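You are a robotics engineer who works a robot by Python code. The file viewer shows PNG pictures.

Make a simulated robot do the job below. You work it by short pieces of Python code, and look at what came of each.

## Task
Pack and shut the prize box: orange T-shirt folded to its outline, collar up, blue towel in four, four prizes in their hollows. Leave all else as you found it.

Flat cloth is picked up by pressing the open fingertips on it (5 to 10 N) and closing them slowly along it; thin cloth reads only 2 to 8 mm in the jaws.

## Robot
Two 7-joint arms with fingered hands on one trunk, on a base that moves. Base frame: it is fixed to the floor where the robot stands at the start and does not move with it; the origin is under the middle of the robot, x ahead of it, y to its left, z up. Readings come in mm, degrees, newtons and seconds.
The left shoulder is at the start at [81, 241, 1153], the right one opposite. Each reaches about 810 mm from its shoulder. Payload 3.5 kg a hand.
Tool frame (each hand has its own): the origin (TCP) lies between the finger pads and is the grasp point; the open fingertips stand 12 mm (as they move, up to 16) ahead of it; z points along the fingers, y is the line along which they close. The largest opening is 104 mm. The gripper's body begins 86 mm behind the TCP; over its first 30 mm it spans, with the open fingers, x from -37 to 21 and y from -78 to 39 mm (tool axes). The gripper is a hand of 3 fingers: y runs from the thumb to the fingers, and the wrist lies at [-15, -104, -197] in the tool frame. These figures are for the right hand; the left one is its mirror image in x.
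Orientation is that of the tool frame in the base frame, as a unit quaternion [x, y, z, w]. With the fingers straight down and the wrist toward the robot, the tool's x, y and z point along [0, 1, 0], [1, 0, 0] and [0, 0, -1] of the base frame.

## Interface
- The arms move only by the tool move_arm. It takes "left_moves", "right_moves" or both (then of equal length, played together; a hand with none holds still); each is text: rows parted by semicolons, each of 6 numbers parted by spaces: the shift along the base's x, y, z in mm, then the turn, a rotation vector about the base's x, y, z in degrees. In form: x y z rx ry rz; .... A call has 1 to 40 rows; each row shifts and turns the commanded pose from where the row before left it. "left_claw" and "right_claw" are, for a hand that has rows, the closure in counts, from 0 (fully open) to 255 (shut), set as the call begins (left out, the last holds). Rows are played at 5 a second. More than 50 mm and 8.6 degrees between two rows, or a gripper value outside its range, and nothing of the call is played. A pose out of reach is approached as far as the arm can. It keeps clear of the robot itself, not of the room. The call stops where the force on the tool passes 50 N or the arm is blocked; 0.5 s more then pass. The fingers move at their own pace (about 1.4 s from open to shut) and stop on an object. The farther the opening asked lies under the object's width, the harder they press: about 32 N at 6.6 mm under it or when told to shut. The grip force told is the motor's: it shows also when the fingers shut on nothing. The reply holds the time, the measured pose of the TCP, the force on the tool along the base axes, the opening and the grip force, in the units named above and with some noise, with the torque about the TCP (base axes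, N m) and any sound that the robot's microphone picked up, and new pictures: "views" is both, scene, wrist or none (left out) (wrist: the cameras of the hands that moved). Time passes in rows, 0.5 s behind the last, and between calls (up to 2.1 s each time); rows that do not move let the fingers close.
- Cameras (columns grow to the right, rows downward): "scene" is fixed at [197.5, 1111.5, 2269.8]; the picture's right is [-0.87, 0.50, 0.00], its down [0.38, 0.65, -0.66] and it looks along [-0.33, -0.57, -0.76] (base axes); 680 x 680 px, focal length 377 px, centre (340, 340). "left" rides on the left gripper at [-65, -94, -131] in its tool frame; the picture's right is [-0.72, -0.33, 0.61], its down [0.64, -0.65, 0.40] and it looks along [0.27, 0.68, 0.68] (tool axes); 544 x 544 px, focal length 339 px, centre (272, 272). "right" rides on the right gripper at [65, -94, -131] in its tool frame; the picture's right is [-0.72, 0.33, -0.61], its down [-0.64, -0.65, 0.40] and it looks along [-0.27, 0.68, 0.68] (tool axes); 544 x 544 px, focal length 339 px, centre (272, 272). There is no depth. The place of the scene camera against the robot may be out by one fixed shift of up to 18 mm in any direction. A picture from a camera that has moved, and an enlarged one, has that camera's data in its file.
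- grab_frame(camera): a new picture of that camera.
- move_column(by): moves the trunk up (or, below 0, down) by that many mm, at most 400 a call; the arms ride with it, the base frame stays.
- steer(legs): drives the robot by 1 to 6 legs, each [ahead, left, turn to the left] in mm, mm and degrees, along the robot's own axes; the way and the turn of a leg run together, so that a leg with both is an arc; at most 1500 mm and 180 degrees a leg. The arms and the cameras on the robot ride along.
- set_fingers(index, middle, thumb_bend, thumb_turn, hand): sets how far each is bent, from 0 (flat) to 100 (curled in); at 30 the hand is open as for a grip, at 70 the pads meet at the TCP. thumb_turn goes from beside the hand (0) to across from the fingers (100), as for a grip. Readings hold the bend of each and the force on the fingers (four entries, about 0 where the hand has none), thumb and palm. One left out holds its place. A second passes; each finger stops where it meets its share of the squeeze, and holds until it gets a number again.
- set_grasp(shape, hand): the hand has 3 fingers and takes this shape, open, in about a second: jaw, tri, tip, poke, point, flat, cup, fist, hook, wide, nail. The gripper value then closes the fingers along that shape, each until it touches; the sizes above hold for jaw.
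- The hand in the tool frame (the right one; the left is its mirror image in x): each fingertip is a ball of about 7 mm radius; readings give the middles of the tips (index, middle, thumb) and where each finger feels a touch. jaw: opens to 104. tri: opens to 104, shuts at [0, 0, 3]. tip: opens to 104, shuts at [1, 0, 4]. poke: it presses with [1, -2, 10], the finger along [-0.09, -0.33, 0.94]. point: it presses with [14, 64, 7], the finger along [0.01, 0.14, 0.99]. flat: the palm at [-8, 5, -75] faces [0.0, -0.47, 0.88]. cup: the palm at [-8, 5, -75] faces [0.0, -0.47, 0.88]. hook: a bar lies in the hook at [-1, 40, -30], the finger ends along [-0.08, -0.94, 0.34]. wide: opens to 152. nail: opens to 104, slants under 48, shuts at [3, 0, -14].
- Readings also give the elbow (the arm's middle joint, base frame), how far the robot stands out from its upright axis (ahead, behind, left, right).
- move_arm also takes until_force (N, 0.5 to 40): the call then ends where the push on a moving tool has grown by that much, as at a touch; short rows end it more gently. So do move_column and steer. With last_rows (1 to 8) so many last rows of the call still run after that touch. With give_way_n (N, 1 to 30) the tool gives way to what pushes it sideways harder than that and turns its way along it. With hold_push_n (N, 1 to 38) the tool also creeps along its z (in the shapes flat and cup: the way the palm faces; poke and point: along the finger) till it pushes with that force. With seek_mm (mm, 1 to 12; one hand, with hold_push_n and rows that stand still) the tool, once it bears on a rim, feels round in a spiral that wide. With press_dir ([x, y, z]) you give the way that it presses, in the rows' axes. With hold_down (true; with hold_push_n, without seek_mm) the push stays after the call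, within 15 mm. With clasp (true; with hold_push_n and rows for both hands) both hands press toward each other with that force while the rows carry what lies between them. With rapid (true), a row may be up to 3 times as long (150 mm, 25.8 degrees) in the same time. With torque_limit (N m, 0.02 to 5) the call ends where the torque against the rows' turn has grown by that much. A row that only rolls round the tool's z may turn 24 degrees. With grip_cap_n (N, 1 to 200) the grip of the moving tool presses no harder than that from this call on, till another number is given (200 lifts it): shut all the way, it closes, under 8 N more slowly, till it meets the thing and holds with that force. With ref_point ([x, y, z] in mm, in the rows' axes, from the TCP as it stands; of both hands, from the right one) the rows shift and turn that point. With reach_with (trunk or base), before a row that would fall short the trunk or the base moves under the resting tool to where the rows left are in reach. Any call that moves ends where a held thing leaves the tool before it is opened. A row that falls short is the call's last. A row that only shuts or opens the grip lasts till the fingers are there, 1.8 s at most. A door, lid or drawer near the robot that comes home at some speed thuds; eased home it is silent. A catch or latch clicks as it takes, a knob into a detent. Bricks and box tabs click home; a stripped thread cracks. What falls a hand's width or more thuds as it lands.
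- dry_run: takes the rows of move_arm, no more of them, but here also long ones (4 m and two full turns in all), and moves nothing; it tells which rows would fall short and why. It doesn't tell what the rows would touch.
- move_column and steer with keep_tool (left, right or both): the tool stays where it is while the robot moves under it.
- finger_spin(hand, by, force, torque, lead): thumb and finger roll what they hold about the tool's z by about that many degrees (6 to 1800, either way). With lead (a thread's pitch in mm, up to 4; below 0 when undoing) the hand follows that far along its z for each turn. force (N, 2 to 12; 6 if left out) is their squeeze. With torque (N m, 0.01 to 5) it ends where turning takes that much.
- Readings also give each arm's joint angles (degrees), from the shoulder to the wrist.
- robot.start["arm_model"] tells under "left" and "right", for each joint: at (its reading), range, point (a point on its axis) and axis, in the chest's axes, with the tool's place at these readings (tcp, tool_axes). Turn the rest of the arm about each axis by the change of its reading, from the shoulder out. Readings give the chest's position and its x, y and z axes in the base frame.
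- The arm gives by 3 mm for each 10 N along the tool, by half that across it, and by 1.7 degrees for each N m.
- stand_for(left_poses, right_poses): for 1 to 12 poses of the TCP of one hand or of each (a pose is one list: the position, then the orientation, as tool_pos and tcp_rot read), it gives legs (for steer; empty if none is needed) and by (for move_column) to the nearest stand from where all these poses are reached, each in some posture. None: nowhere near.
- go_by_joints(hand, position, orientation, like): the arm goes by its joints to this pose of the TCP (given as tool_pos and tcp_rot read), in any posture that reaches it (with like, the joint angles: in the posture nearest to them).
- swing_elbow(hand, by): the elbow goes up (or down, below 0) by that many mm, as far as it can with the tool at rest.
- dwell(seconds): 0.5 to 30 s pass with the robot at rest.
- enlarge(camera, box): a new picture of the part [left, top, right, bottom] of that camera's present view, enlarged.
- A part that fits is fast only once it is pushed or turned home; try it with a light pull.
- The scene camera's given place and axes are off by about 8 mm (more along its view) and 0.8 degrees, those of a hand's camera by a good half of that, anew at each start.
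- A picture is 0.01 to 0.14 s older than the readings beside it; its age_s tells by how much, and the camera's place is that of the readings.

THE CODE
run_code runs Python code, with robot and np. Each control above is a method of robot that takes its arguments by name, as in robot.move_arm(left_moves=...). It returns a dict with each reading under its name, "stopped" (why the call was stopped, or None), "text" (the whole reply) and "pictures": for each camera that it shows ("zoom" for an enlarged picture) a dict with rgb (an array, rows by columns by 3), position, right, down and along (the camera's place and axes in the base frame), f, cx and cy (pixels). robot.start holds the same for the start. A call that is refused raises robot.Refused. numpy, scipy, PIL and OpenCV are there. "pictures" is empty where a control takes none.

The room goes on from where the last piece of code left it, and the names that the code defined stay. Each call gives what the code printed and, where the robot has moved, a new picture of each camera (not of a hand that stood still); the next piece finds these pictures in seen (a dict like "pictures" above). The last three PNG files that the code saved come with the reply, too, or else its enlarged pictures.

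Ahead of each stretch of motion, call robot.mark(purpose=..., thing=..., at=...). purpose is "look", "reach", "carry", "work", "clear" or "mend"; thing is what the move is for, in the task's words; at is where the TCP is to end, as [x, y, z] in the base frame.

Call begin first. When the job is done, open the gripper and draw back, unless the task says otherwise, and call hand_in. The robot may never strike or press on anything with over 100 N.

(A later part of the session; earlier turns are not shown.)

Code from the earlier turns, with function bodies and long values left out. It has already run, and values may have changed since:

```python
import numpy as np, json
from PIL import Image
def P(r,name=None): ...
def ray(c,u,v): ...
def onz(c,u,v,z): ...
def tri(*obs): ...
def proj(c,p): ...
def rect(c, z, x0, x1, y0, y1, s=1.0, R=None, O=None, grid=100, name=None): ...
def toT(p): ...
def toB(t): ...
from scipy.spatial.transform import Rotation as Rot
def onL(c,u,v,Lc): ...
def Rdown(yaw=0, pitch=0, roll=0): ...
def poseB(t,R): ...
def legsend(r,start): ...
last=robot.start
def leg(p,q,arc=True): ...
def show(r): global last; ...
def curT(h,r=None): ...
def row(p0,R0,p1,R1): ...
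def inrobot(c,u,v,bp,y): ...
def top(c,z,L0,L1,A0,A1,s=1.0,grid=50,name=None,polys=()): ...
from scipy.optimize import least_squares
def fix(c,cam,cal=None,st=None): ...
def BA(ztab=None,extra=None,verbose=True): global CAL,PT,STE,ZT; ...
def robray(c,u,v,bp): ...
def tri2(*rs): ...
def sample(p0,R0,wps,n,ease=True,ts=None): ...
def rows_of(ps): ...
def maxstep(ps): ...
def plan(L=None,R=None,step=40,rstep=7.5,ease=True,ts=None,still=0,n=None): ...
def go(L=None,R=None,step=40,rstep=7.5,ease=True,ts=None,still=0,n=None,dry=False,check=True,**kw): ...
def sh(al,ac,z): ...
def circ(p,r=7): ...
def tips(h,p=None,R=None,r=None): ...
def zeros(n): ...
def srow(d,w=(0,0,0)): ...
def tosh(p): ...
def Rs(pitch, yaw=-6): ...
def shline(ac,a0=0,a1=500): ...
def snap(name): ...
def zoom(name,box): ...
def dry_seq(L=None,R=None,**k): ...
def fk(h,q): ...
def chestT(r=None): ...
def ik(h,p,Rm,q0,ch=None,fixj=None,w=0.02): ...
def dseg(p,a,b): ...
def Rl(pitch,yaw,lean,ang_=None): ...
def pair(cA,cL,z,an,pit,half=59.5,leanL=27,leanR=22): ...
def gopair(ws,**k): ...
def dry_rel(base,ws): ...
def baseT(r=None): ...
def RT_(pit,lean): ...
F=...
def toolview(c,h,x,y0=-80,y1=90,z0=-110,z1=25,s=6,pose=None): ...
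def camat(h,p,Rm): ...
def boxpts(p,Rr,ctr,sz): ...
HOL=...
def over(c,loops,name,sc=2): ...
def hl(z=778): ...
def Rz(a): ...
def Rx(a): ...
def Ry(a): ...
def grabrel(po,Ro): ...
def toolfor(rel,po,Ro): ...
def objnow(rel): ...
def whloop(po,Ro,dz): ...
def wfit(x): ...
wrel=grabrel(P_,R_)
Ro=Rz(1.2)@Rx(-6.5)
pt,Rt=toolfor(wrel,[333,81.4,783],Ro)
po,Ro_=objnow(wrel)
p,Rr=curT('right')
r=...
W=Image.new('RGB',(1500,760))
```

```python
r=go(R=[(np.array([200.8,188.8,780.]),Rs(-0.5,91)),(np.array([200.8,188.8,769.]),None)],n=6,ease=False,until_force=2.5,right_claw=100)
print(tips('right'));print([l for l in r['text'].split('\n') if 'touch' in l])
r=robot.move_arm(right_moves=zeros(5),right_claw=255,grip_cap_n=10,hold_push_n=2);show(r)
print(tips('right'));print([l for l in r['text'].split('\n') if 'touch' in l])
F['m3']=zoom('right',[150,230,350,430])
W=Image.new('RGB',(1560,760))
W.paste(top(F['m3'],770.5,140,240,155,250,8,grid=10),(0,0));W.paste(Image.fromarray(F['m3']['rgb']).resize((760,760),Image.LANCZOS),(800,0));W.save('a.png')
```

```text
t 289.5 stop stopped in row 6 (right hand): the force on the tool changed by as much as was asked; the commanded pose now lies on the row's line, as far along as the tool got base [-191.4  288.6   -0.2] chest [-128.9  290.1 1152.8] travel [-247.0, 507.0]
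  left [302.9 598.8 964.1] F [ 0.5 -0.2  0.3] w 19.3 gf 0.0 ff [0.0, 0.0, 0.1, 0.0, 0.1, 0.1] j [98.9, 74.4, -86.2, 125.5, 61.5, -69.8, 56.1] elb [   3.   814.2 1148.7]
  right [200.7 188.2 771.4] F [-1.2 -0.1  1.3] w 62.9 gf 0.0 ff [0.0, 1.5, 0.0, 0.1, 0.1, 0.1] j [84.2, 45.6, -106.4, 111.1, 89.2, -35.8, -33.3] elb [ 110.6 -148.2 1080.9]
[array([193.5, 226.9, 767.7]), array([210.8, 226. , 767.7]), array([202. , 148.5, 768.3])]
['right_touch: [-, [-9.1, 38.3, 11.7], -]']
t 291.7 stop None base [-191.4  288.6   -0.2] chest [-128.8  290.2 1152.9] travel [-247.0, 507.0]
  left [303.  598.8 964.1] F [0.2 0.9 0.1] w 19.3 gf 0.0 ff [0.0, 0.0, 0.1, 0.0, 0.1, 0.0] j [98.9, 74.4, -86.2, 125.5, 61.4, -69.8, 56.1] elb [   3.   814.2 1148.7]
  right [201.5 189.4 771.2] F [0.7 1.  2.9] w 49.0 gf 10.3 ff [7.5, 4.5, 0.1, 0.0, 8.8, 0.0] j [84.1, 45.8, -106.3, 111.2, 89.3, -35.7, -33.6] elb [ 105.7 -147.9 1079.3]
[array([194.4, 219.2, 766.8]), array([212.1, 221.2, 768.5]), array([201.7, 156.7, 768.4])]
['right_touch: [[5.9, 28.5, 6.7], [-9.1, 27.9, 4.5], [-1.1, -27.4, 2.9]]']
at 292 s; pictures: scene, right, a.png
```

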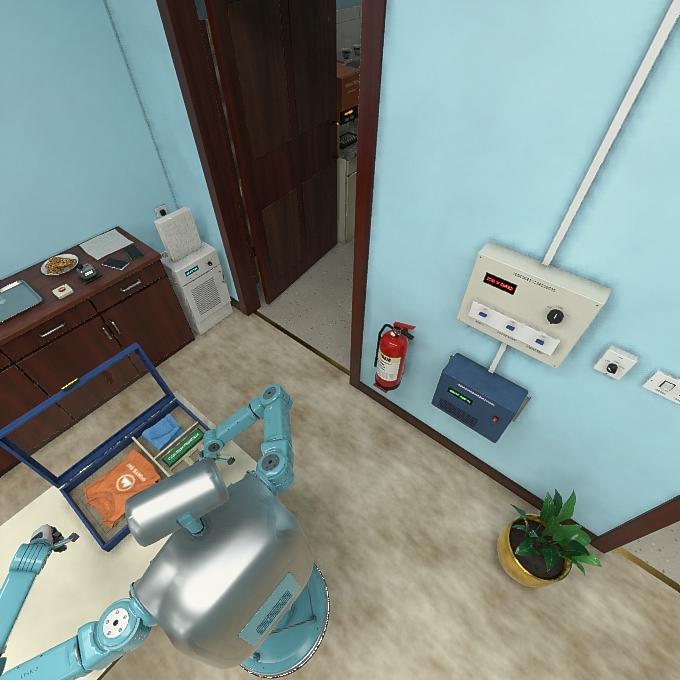

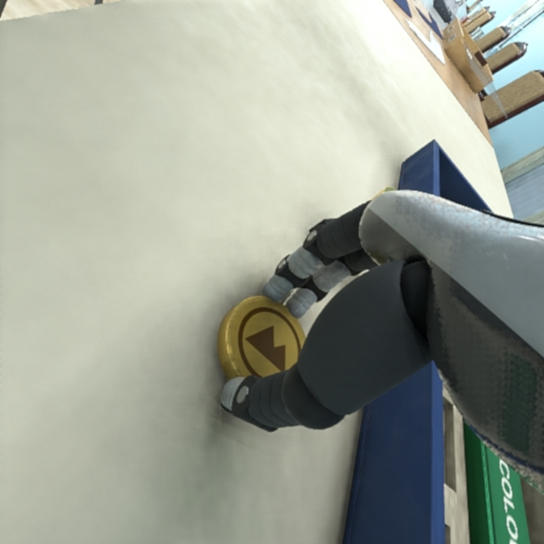

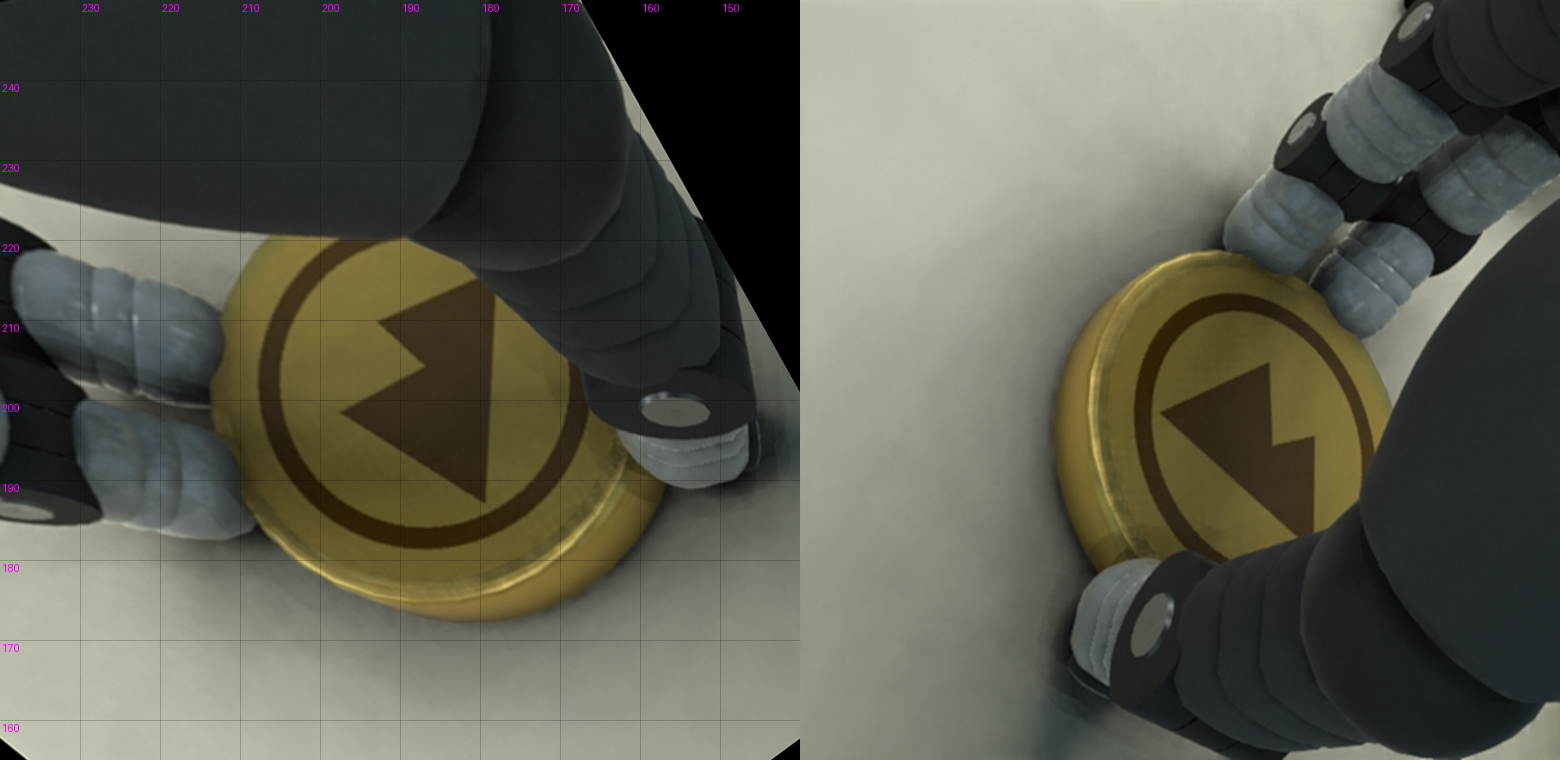

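```python
mrel=grabrel([202.3,187.3,765.6],np.eye(3))
Ro=Rx(7)
pt,Rt=toolfor(mrel,[329.8,214.7,786.5],Ro);print(pt,[pt+Rt@np.array(t) for t in last['right_fingertips']])
p,Rr=curT('right')
robot.mark(purpose='carry',thing='medal',at=list(toB(pt)))
r=go(R=[(p+[0,0,20],None),(p+[12,2,58],None),(np.array([280,205,850.]),Rt),(pt+[-2,0,42],Rt),(pt+[0,0,20],Rt)],step=22)
F['m4']=zoom('right',[120,210,370,460])
po,Ro_=objnow(mrel);print(po,Rot.from_matrix(Ro_).as_euler('xyz',degrees=True))
def disc(po,Ro,rad,dz): return [po+Ro@np.array([rad*np.cos(a),rad*np.sin(a),dz]) for a in np.radians(np.arange(0,360,10))]
over(F['m4'],hl()+[(disc(po,Ro_,20.9,4.9),(255,255,0)),(disc(po,Ro_,27.2,-4.5),(0,255,255))],'a.png')
top(snap('right'),778.3,130,290,280,400,6,grid=10,polys=[v+[v[0]] for v in HOL.values()]).save('b.png')
```

```text
[329.  216.1 792.3] [array([321.9, 246.2, 791.6]), array([339.6, 248. , 793.5]), array([329.2, 184. , 785.5])]
t 295.0 stop None base [-191.4  288.6   -0.2] chest [-127.9  289.8 1151.8] travel [-247.0, 507.0]
  left [303.1 598.6 964.1] F [-0.3  0.  -0.1] w 19.3 gf 0.0 ff [0.1, 0.0, 0.1, 0.1, 0.0, 0.0] j [99.1, 74.4, -86.2, 125.5, 61.6, -69.9, 56.1] elb [   4.9  814.6 1147.9]
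  right [329.3 216.3 812.8] F [-0.2  0.2 -1.5] w 48.7 gf 10.2 ff [5.2, 3.6, 0.1, 0.1, 8.8, 0.1] j [82.4, 33.2, -91.2, 80.1, 114.9, -48.9, -60.8] elb [ 145.8  -95.6 1066.2]
[330.1 214.8 807. ] [ 6.3 -0.   0. ]
at 295 s; pictures: scene, right, a.png, b.png
```

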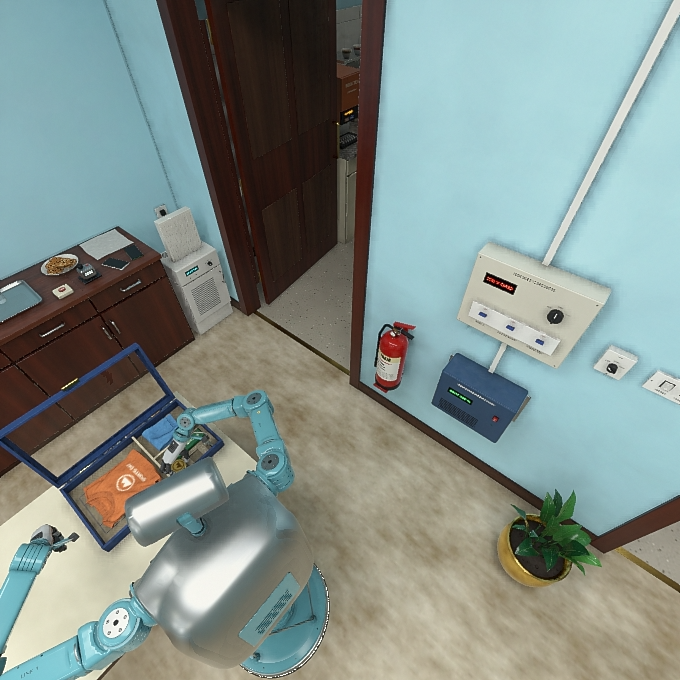

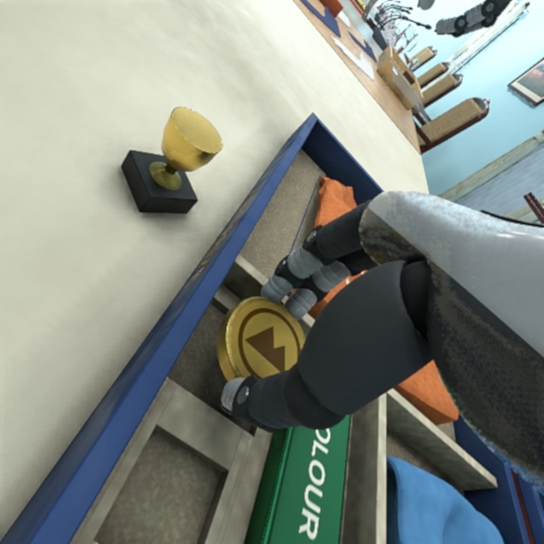

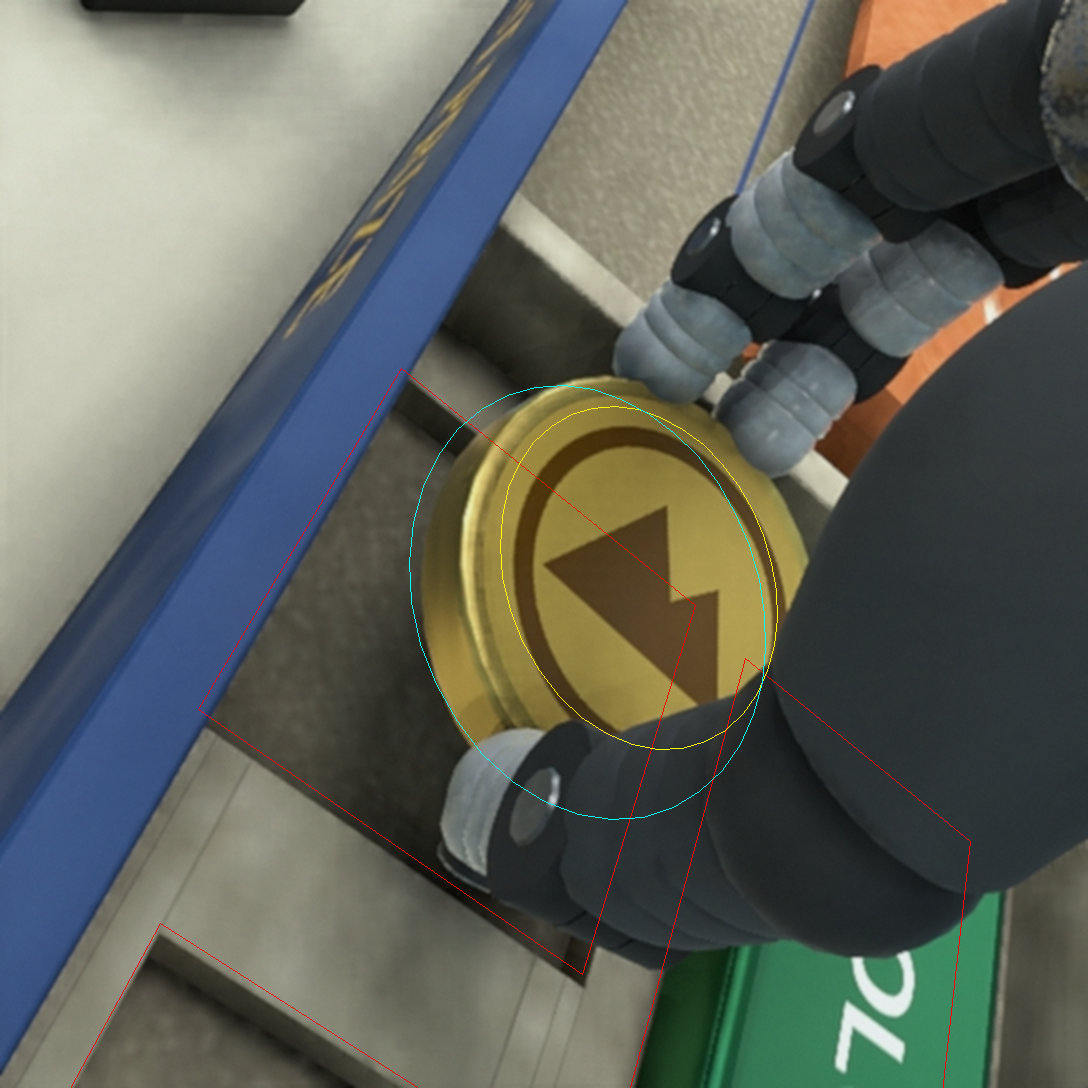

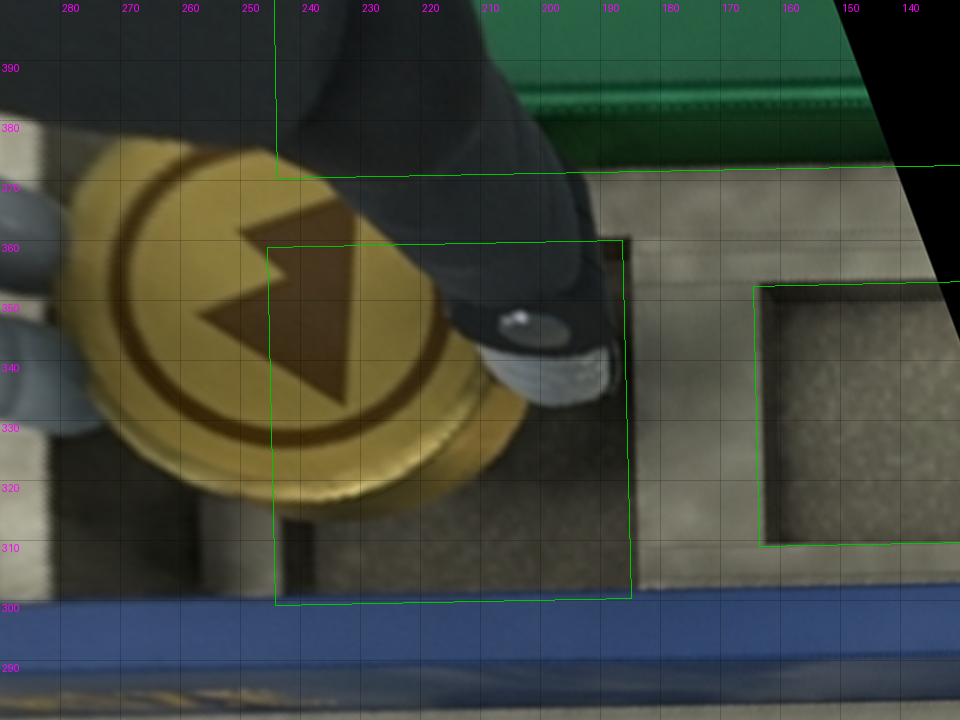

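```python
c=F['m4']
def ringfit(x):
    lp=np.array([proj(c,toB(po+[x[0],x[1],x[2]]+Ro_@np.array([20.9*np.cos(a),20.9*np.sin(a),4.9])))*2 for a in np.radians(np.arange(0,360,.5))])
    return [np.linalg.norm(lp-q,axis=1).min() for q in[(515,560),(530,480),(570,440),(628,426),(690,442),(745,495),(778,560),(535,650),(580,708)]]+[x[2]*3]
s=least_squares(ringfit,[2,0,0],diff_step=None,x_scale=1);print(s.x,np.round(s.fun,1),po+s.x)
hc=[toT(onz(c,u/2,v/2,778.3)) for u,v in[(405,375),(204,717),(583,986),(158,932)]];print(np.round(hc,1))
over(c,[(disc(po+s.x,Ro_,20.9,4.9),(255,255,0)),(disc(po+s.x,Ro_,27.2,-4.5),(0,255,255))],'a.png')
mc=po+s.x
F['t2']=zoom('right',[110,95,240,225])
```

```text
[ 3.   0.6 -1.1] [ 0.9  3.5  1.   4.1  0.9  1.4  0.4  0.8  5.7 -3.3] [333.1 215.4 805.9]
[[300.  243.3 778.3]
 [301.2 184.3 778.3]
 [360.4 184.9 778.3]
 [309.  162.5 778.3]]
at 295 s; pictures: a.png
```

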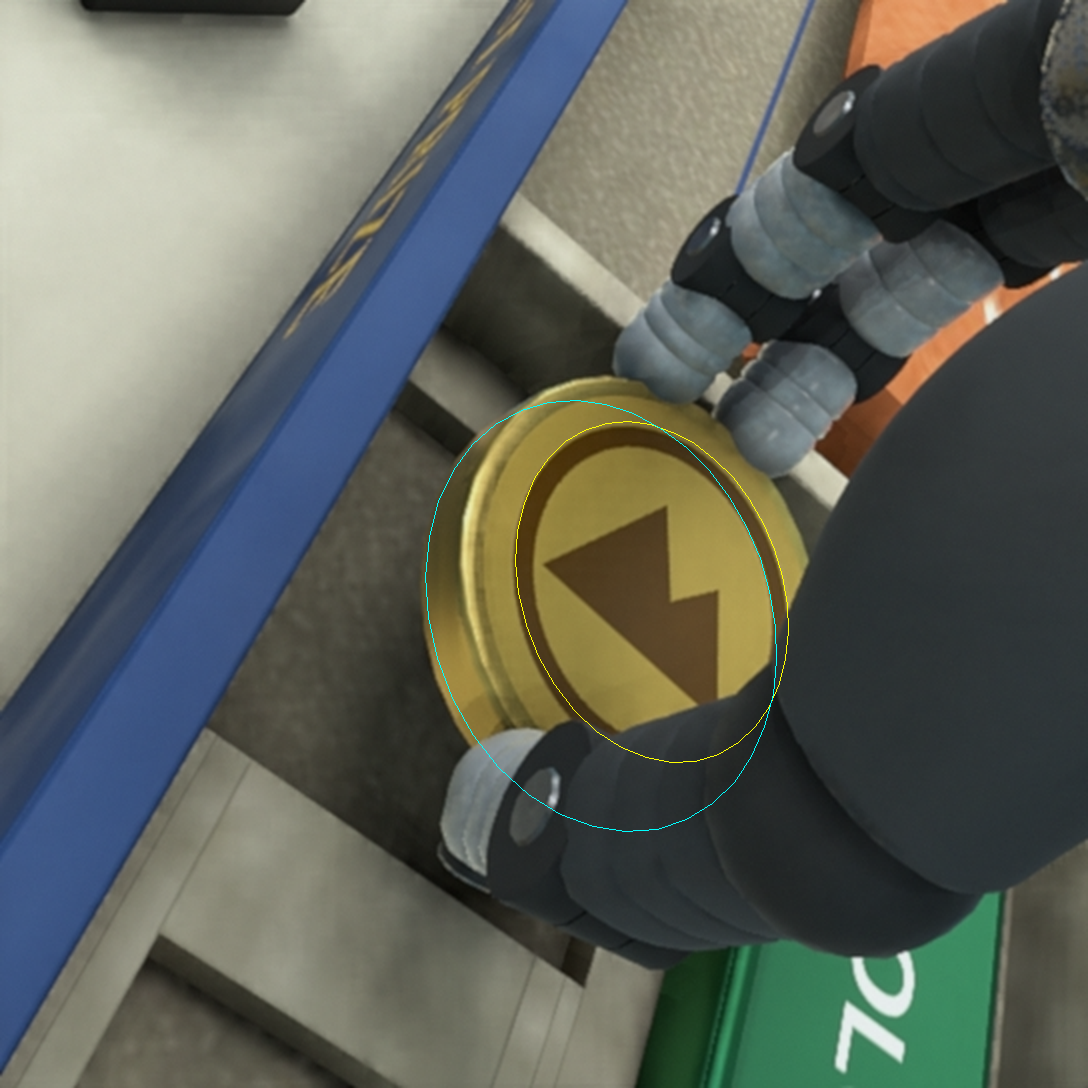

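```python
p,Rr=curT('right')
r=go(R=[(p+[-2.8,-1.4,-10],None),(p+[-2.8,-1.4,-24],None)],n=6,ease=False,until_force=2.5)
print(tips('right'));print([l for l in r['text'].split('\n') if 'touch' in l])
c=F['m5']=zoom('right',[120,210,370,460])
over(c,[],'a.png')
```

```text
t 296.8 stop stopped in row 6 (right hand): the force on the tool changed by as much as was asked; the commanded pose now lies on the row's line, as far along as the tool got base [-191.4  288.7   -0.2] chest [-127.8  289.6 1152.2] travel [-248.0, 507.0]
  left [303.1 598.7 964.1] F [ 0.9 -1.2  0.4] w 19.3 gf 0.0 ff [0.0, 0.0, 0.0, 0.0, 0.0, 0.0] j [98.9, 74.4, -86.3, 125.4, 61.4, -69.8, 56.1] elb [   2.9  814.1 1149.2]
  right [326.7 214.2 796.3] F [-0.5 -0.  -1.8] w 48.4 gf 10.1 ff [5.3, 3.9, 0.0, 0.1, 8.8, 0.0] j [80.8, 33.0, -92.2, 79.1, 115.3, -47.3, -62.8] elb [ 144.   -90.7 1060.9]
[array([320.4, 243.3, 795.7]), array([337.2, 245.3, 796.8]), array([327.5, 180.7, 789.8])]
['right_touch: [[4.1, 25.4, 3.5], [-10.0, 27.3, 2.6], [-2.5, -28.0, 2.7]]']
at 297 s; pictures: scene, right, a.png
```

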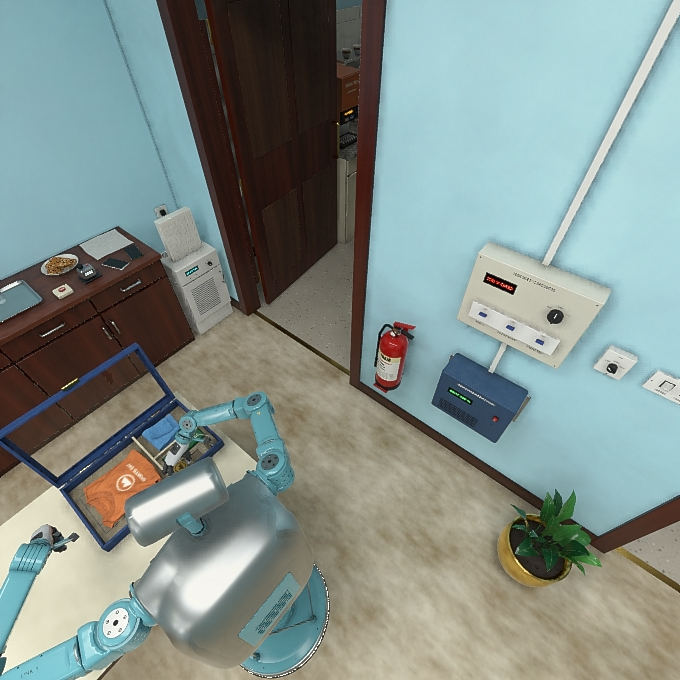

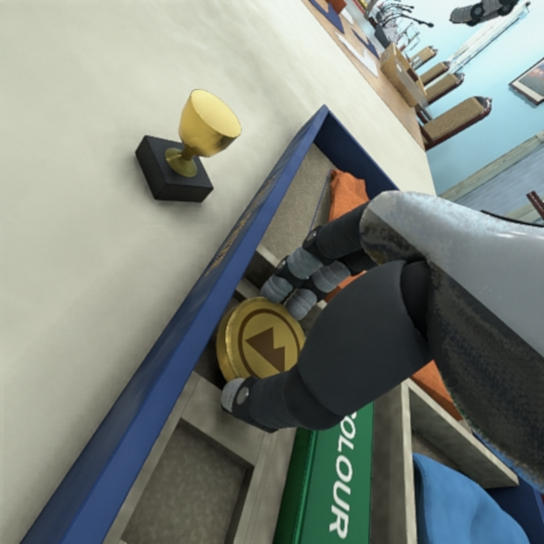

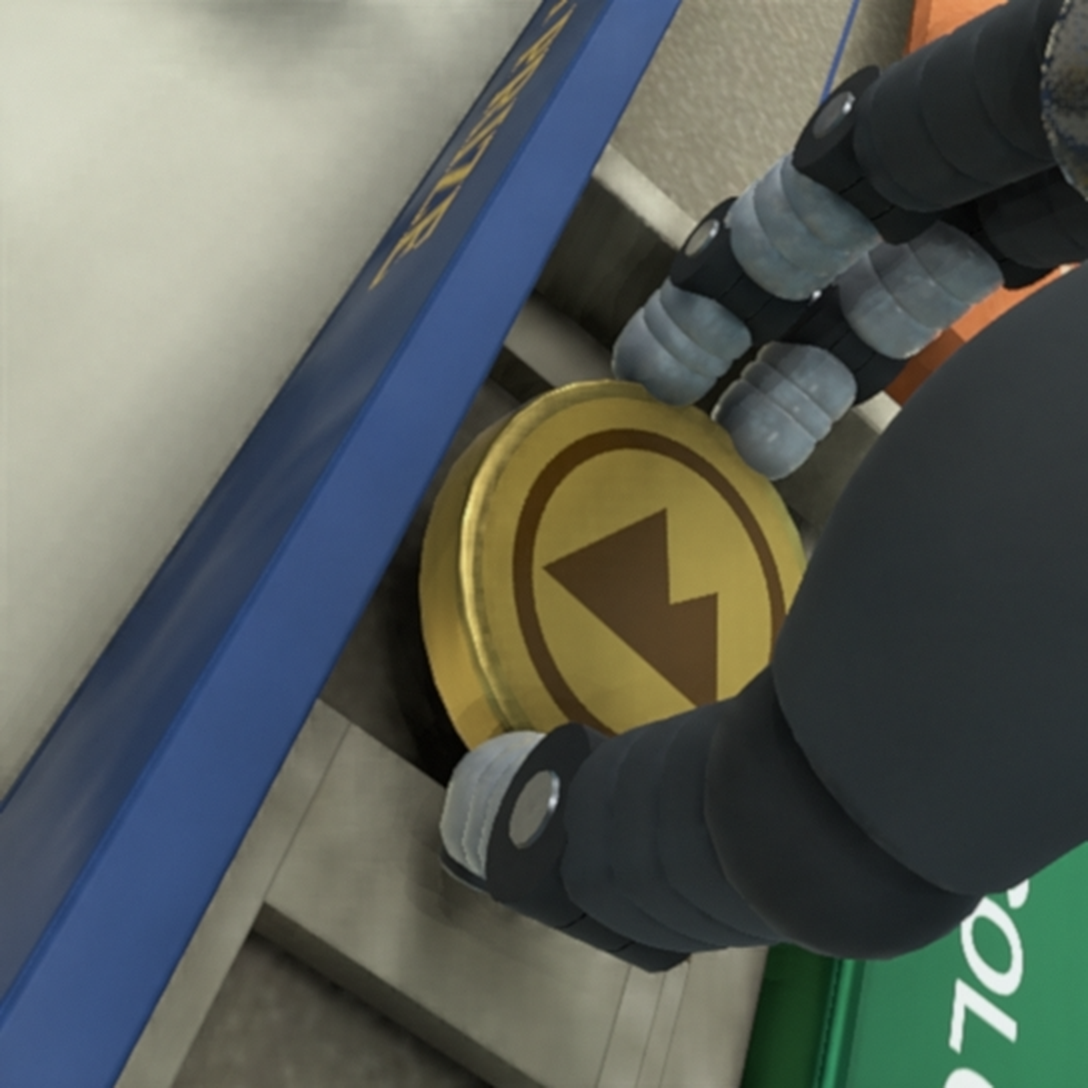

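```python
po,Ro_=objnow(mrel)
def ringfit(x):
    lp=np.array([proj(c,toB(po+[x[0],x[1],x[2]]+Ro_@np.array([20.9*np.cos(a),20.9*np.sin(a),4.9])))*2 for a in np.radians(np.arange(0,360,.5))])
    return [np.linalg.norm(lp-q,axis=1).min() for q in[(513,563),(528,483),(568,443),(626,429),(688,445),(743,498),(778,565),(533,653),(578,711)]]+[x[2]*3]
s=least_squares(ringfit,[2,0,0]);print(po+s.x)
print(np.round([toT(onz(c,u/2,v/2,778.3)) for u,v in[(503,346),(320,700),(445,787),(262,903)]],1))
p,Rr=curT('right')
r=go(R=[(p+[0,0,-5],None)],n=5,ease=False,until_force=2.5)
print(tips('right'));print([l for l in r['text'].split('\n') if 'touch' in l],r['right_ft_torque'])
c=F['m5']=zoom('right',[120,210,370,460]);over(c,[],'a.png')
```

```text
[329.2 214.  789.1]
[[301.8 243.2 778.3]
 [303.1 184.  778.3]
 [320.8 184.6 778.3]
 [307.9 162.9 778.3]]
t 298.0 stop stopped in row 4 (right hand): the force on the tool changed by as much as was asked; the commanded pose now lies on the row's line, as far along as the tool got base [-191.4  288.6   -0.2] chest [-127.7  289.7 1152.2] travel [-247.0, 507.0]
  left [303.1 598.7 964.1] F [ 0.5 -0.7  0.3] w 19.3 gf 0.0 ff [0.0, 0.0, 0.0, 0.1, 0.0, 0.0] j [98.9, 74.4, -86.3, 125.4, 61.4, -69.8, 56.1] elb [   2.9  814.1 1149.2]
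  right [325.6 213.2 796.1] F [-0.2  0.2 -0.4] w 48.4 gf 10.1 ff [5.1, 4.4, 0.0, 0.0, 8.9, 0.0] j [80.7, 33.0, -92.0, 79.0, 115.3, -47.4, -62.9] elb [ 141.7  -93.4 1062.6]
[array([319.3, 242.3, 795.5]), array([336.1, 244.4, 796.6]), array([326.4, 179.7, 789.6])]
['right_touch: [[3.1, 25.5, 4.1], [-9.9, 29.0, 3.1], [-2.2, -28.4, 3.5]]'] [0.0, 0.0, 0.01]
at 298 s; pictures: scene, a.png
```

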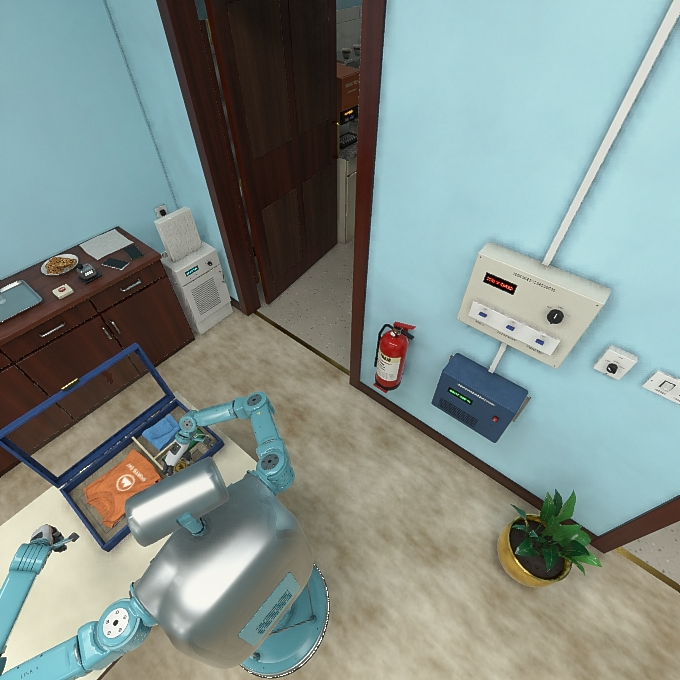

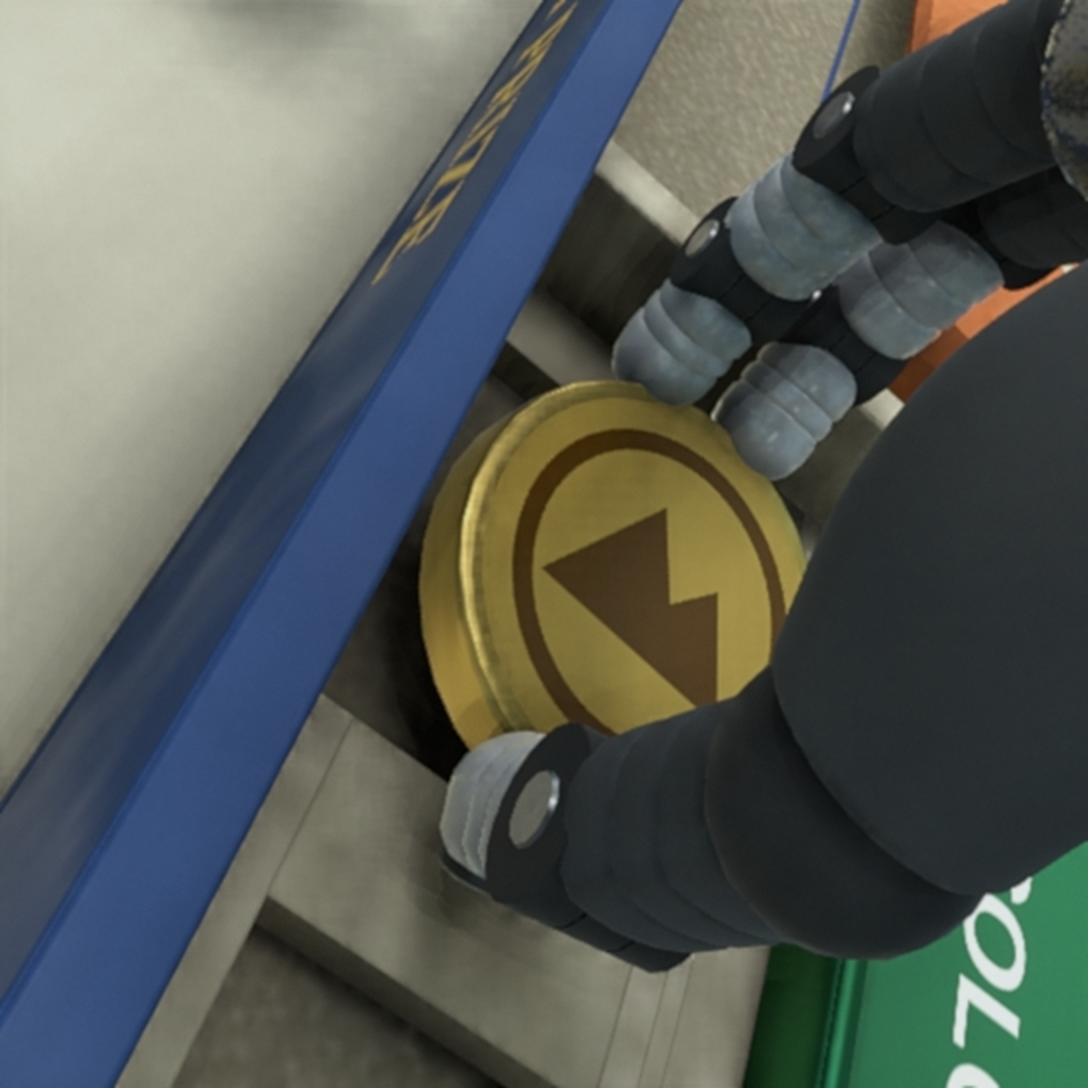

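```python
p,Rr=curT('right');th=tips('right')[2]
dR=Rx(5.5);p2=th+dR@(p-th)
print(p2-p)
r=go(R=[(p2+[0,0.3,-1],dR@Rr),(p2+[0,0.3,-4.5],dR@Rr)],n=4,ts=[0,.5,1],ease=False,until_force=2.5)
print(tips('right'));print([l for l in r['text'].split('\n') if 'touch' in l],r['right_ft_torque'])
c=F['m5']=zoom('right',[120,210,370,460]);over(c,[],'a.png')
po,Ro_=objnow(mrel)
s=least_squares(ringfit,[2,0,0]);print(po+s.x,Rot.from_matrix(Ro_).as_euler('xyz',degrees=True))
top(c,778.3,150,270,280,380,8,grid=10,polys=[v+[v[0]] for v in HOL.values()]).save('b.png')
```

```text
[ 0.  -0.8  3.2]
t 299.5 stop stopped in row 4 (right hand): the force on the tool changed by as much as was asked; the commanded pose now lies on the row's line, as far along as the tool got base [-191.4  288.6   -0.2] chest [-127.7  289.7 1152.2] travel [-247.0, 507.0]
  left [303.1 598.8 964. ] F [0.1 0.4 0.6] w 19.3 gf 0.0 ff [0.1, 0.1, 0.0, 0.1, 0.0, 0.0] j [98.9, 74.4, -86.3, 125.4, 61.4, -69.8, 56.1] elb [   2.9  814.1 1149.2]
  right [325.7 213.7 795.3] F [ 0.5 -0.1 -0.9] w 48.4 gf 10.3 ff [5.3, 3.7, 0.0, 0.0, 10.4, 0.0] j [76.6, 34.6, -87.6, 78.0, 119.6, -47.6, -69.8] elb [ 138.1 -100.3 1045.7]
[array([319.4, 242.8, 797.4]), array([336.2, 244.7, 798.7]), array([326.5, 180.9, 785.8])]
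['right_touch: [[4.0, 25.6, 3.8], [-10.2, 26.2, 4.3], [-0.4, -30.0, 4.1]]'] [0.0, 0.02, 0.02]
[330.1 214.2 788.4] [11.7 -0.  -0.1]
at 300 s; pictures: scene, right, a.png, b.png
```

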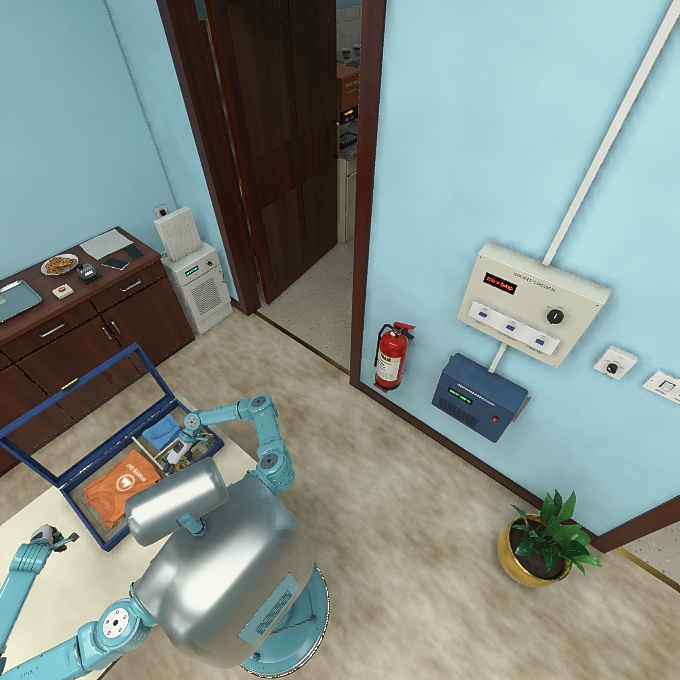

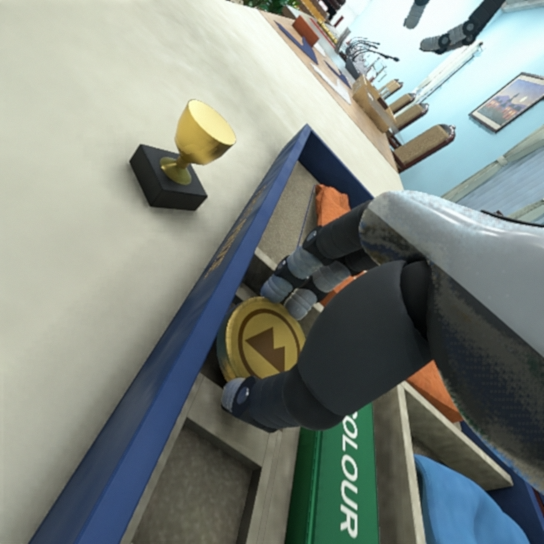

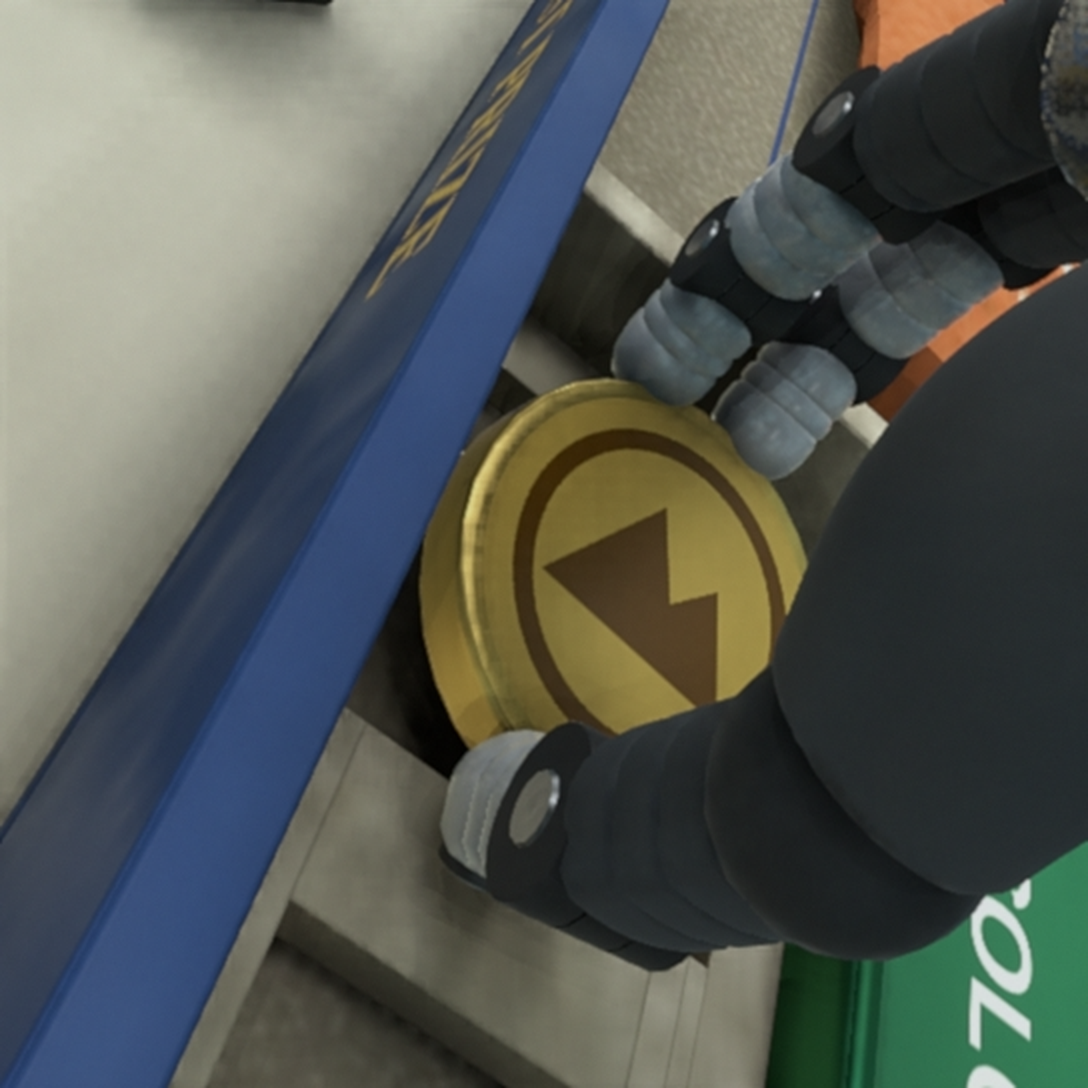

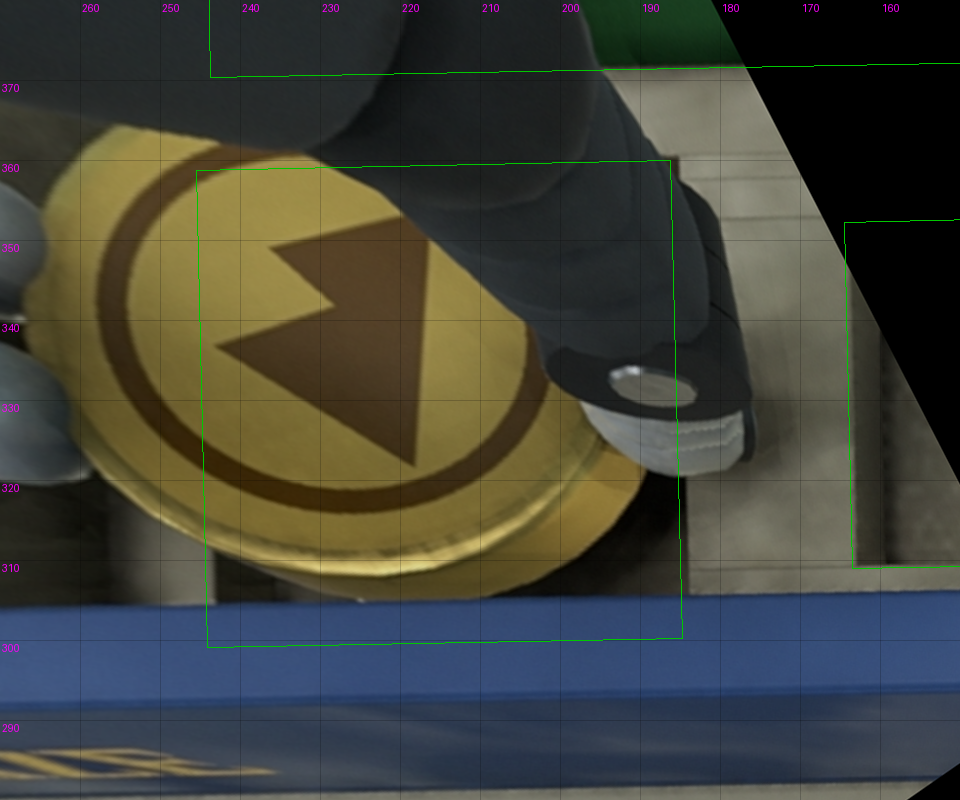

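```python
robot.mark(purpose='clear',thing='medal',at=list(toB([322,212,850])))
r=robot.move_arm(right_moves=zeros(3),right_claw=112);show(r)
c=F['m6']=zoom('right',[120,210,370,460]);over(c,[],'a.png')
top(c,782,150,270,280,380,8,grid=10,polys=[v+[v[0]] for v in HOL.values()]).save('b.png')
F['t3']=zoom('right',[120,90,245,215])
W=Image.new('RGB',(1600,800))
for i,k in enumerate(['t2','t3','t1','h3']):W.paste(top(F[k],775,265,345,185,265,5,grid=10),(i*400,0));W.paste(top(F[k],825.5,265,345,185,265,5,grid=10),(i*400,400))
W.save('c.png')
```

```text
t 301.4 stop None base [-191.4  288.6   -0.2] chest [-127.9  289.8 1152.2] travel [-247.0, 507.0]
  left [303.  598.8 964. ] F [0.  0.4 0.5] w 19.3 gf 0.0 ff [0.1, 0.0, 0.0, 0.1, 0.0, 0.1] j [98.9, 74.4, -86.3, 125.4, 61.4, -69.8, 56.1] elb [   2.9  814.1 1149.2]
  right [326.  213.2 796.9] F [ 0.3 -0.3  1.1] w 57.9 gf 0.2 ff [0.1, 0.0, 0.0, 0.0, 1.5, 0.0] j [76.7, 34.6, -87.6, 78.1, 119.5, -47.6, -69.6] elb [ 138.1 -100.3 1045.7]
at 301 s; pictures: scene, right, a.png, b.png, c.png
```

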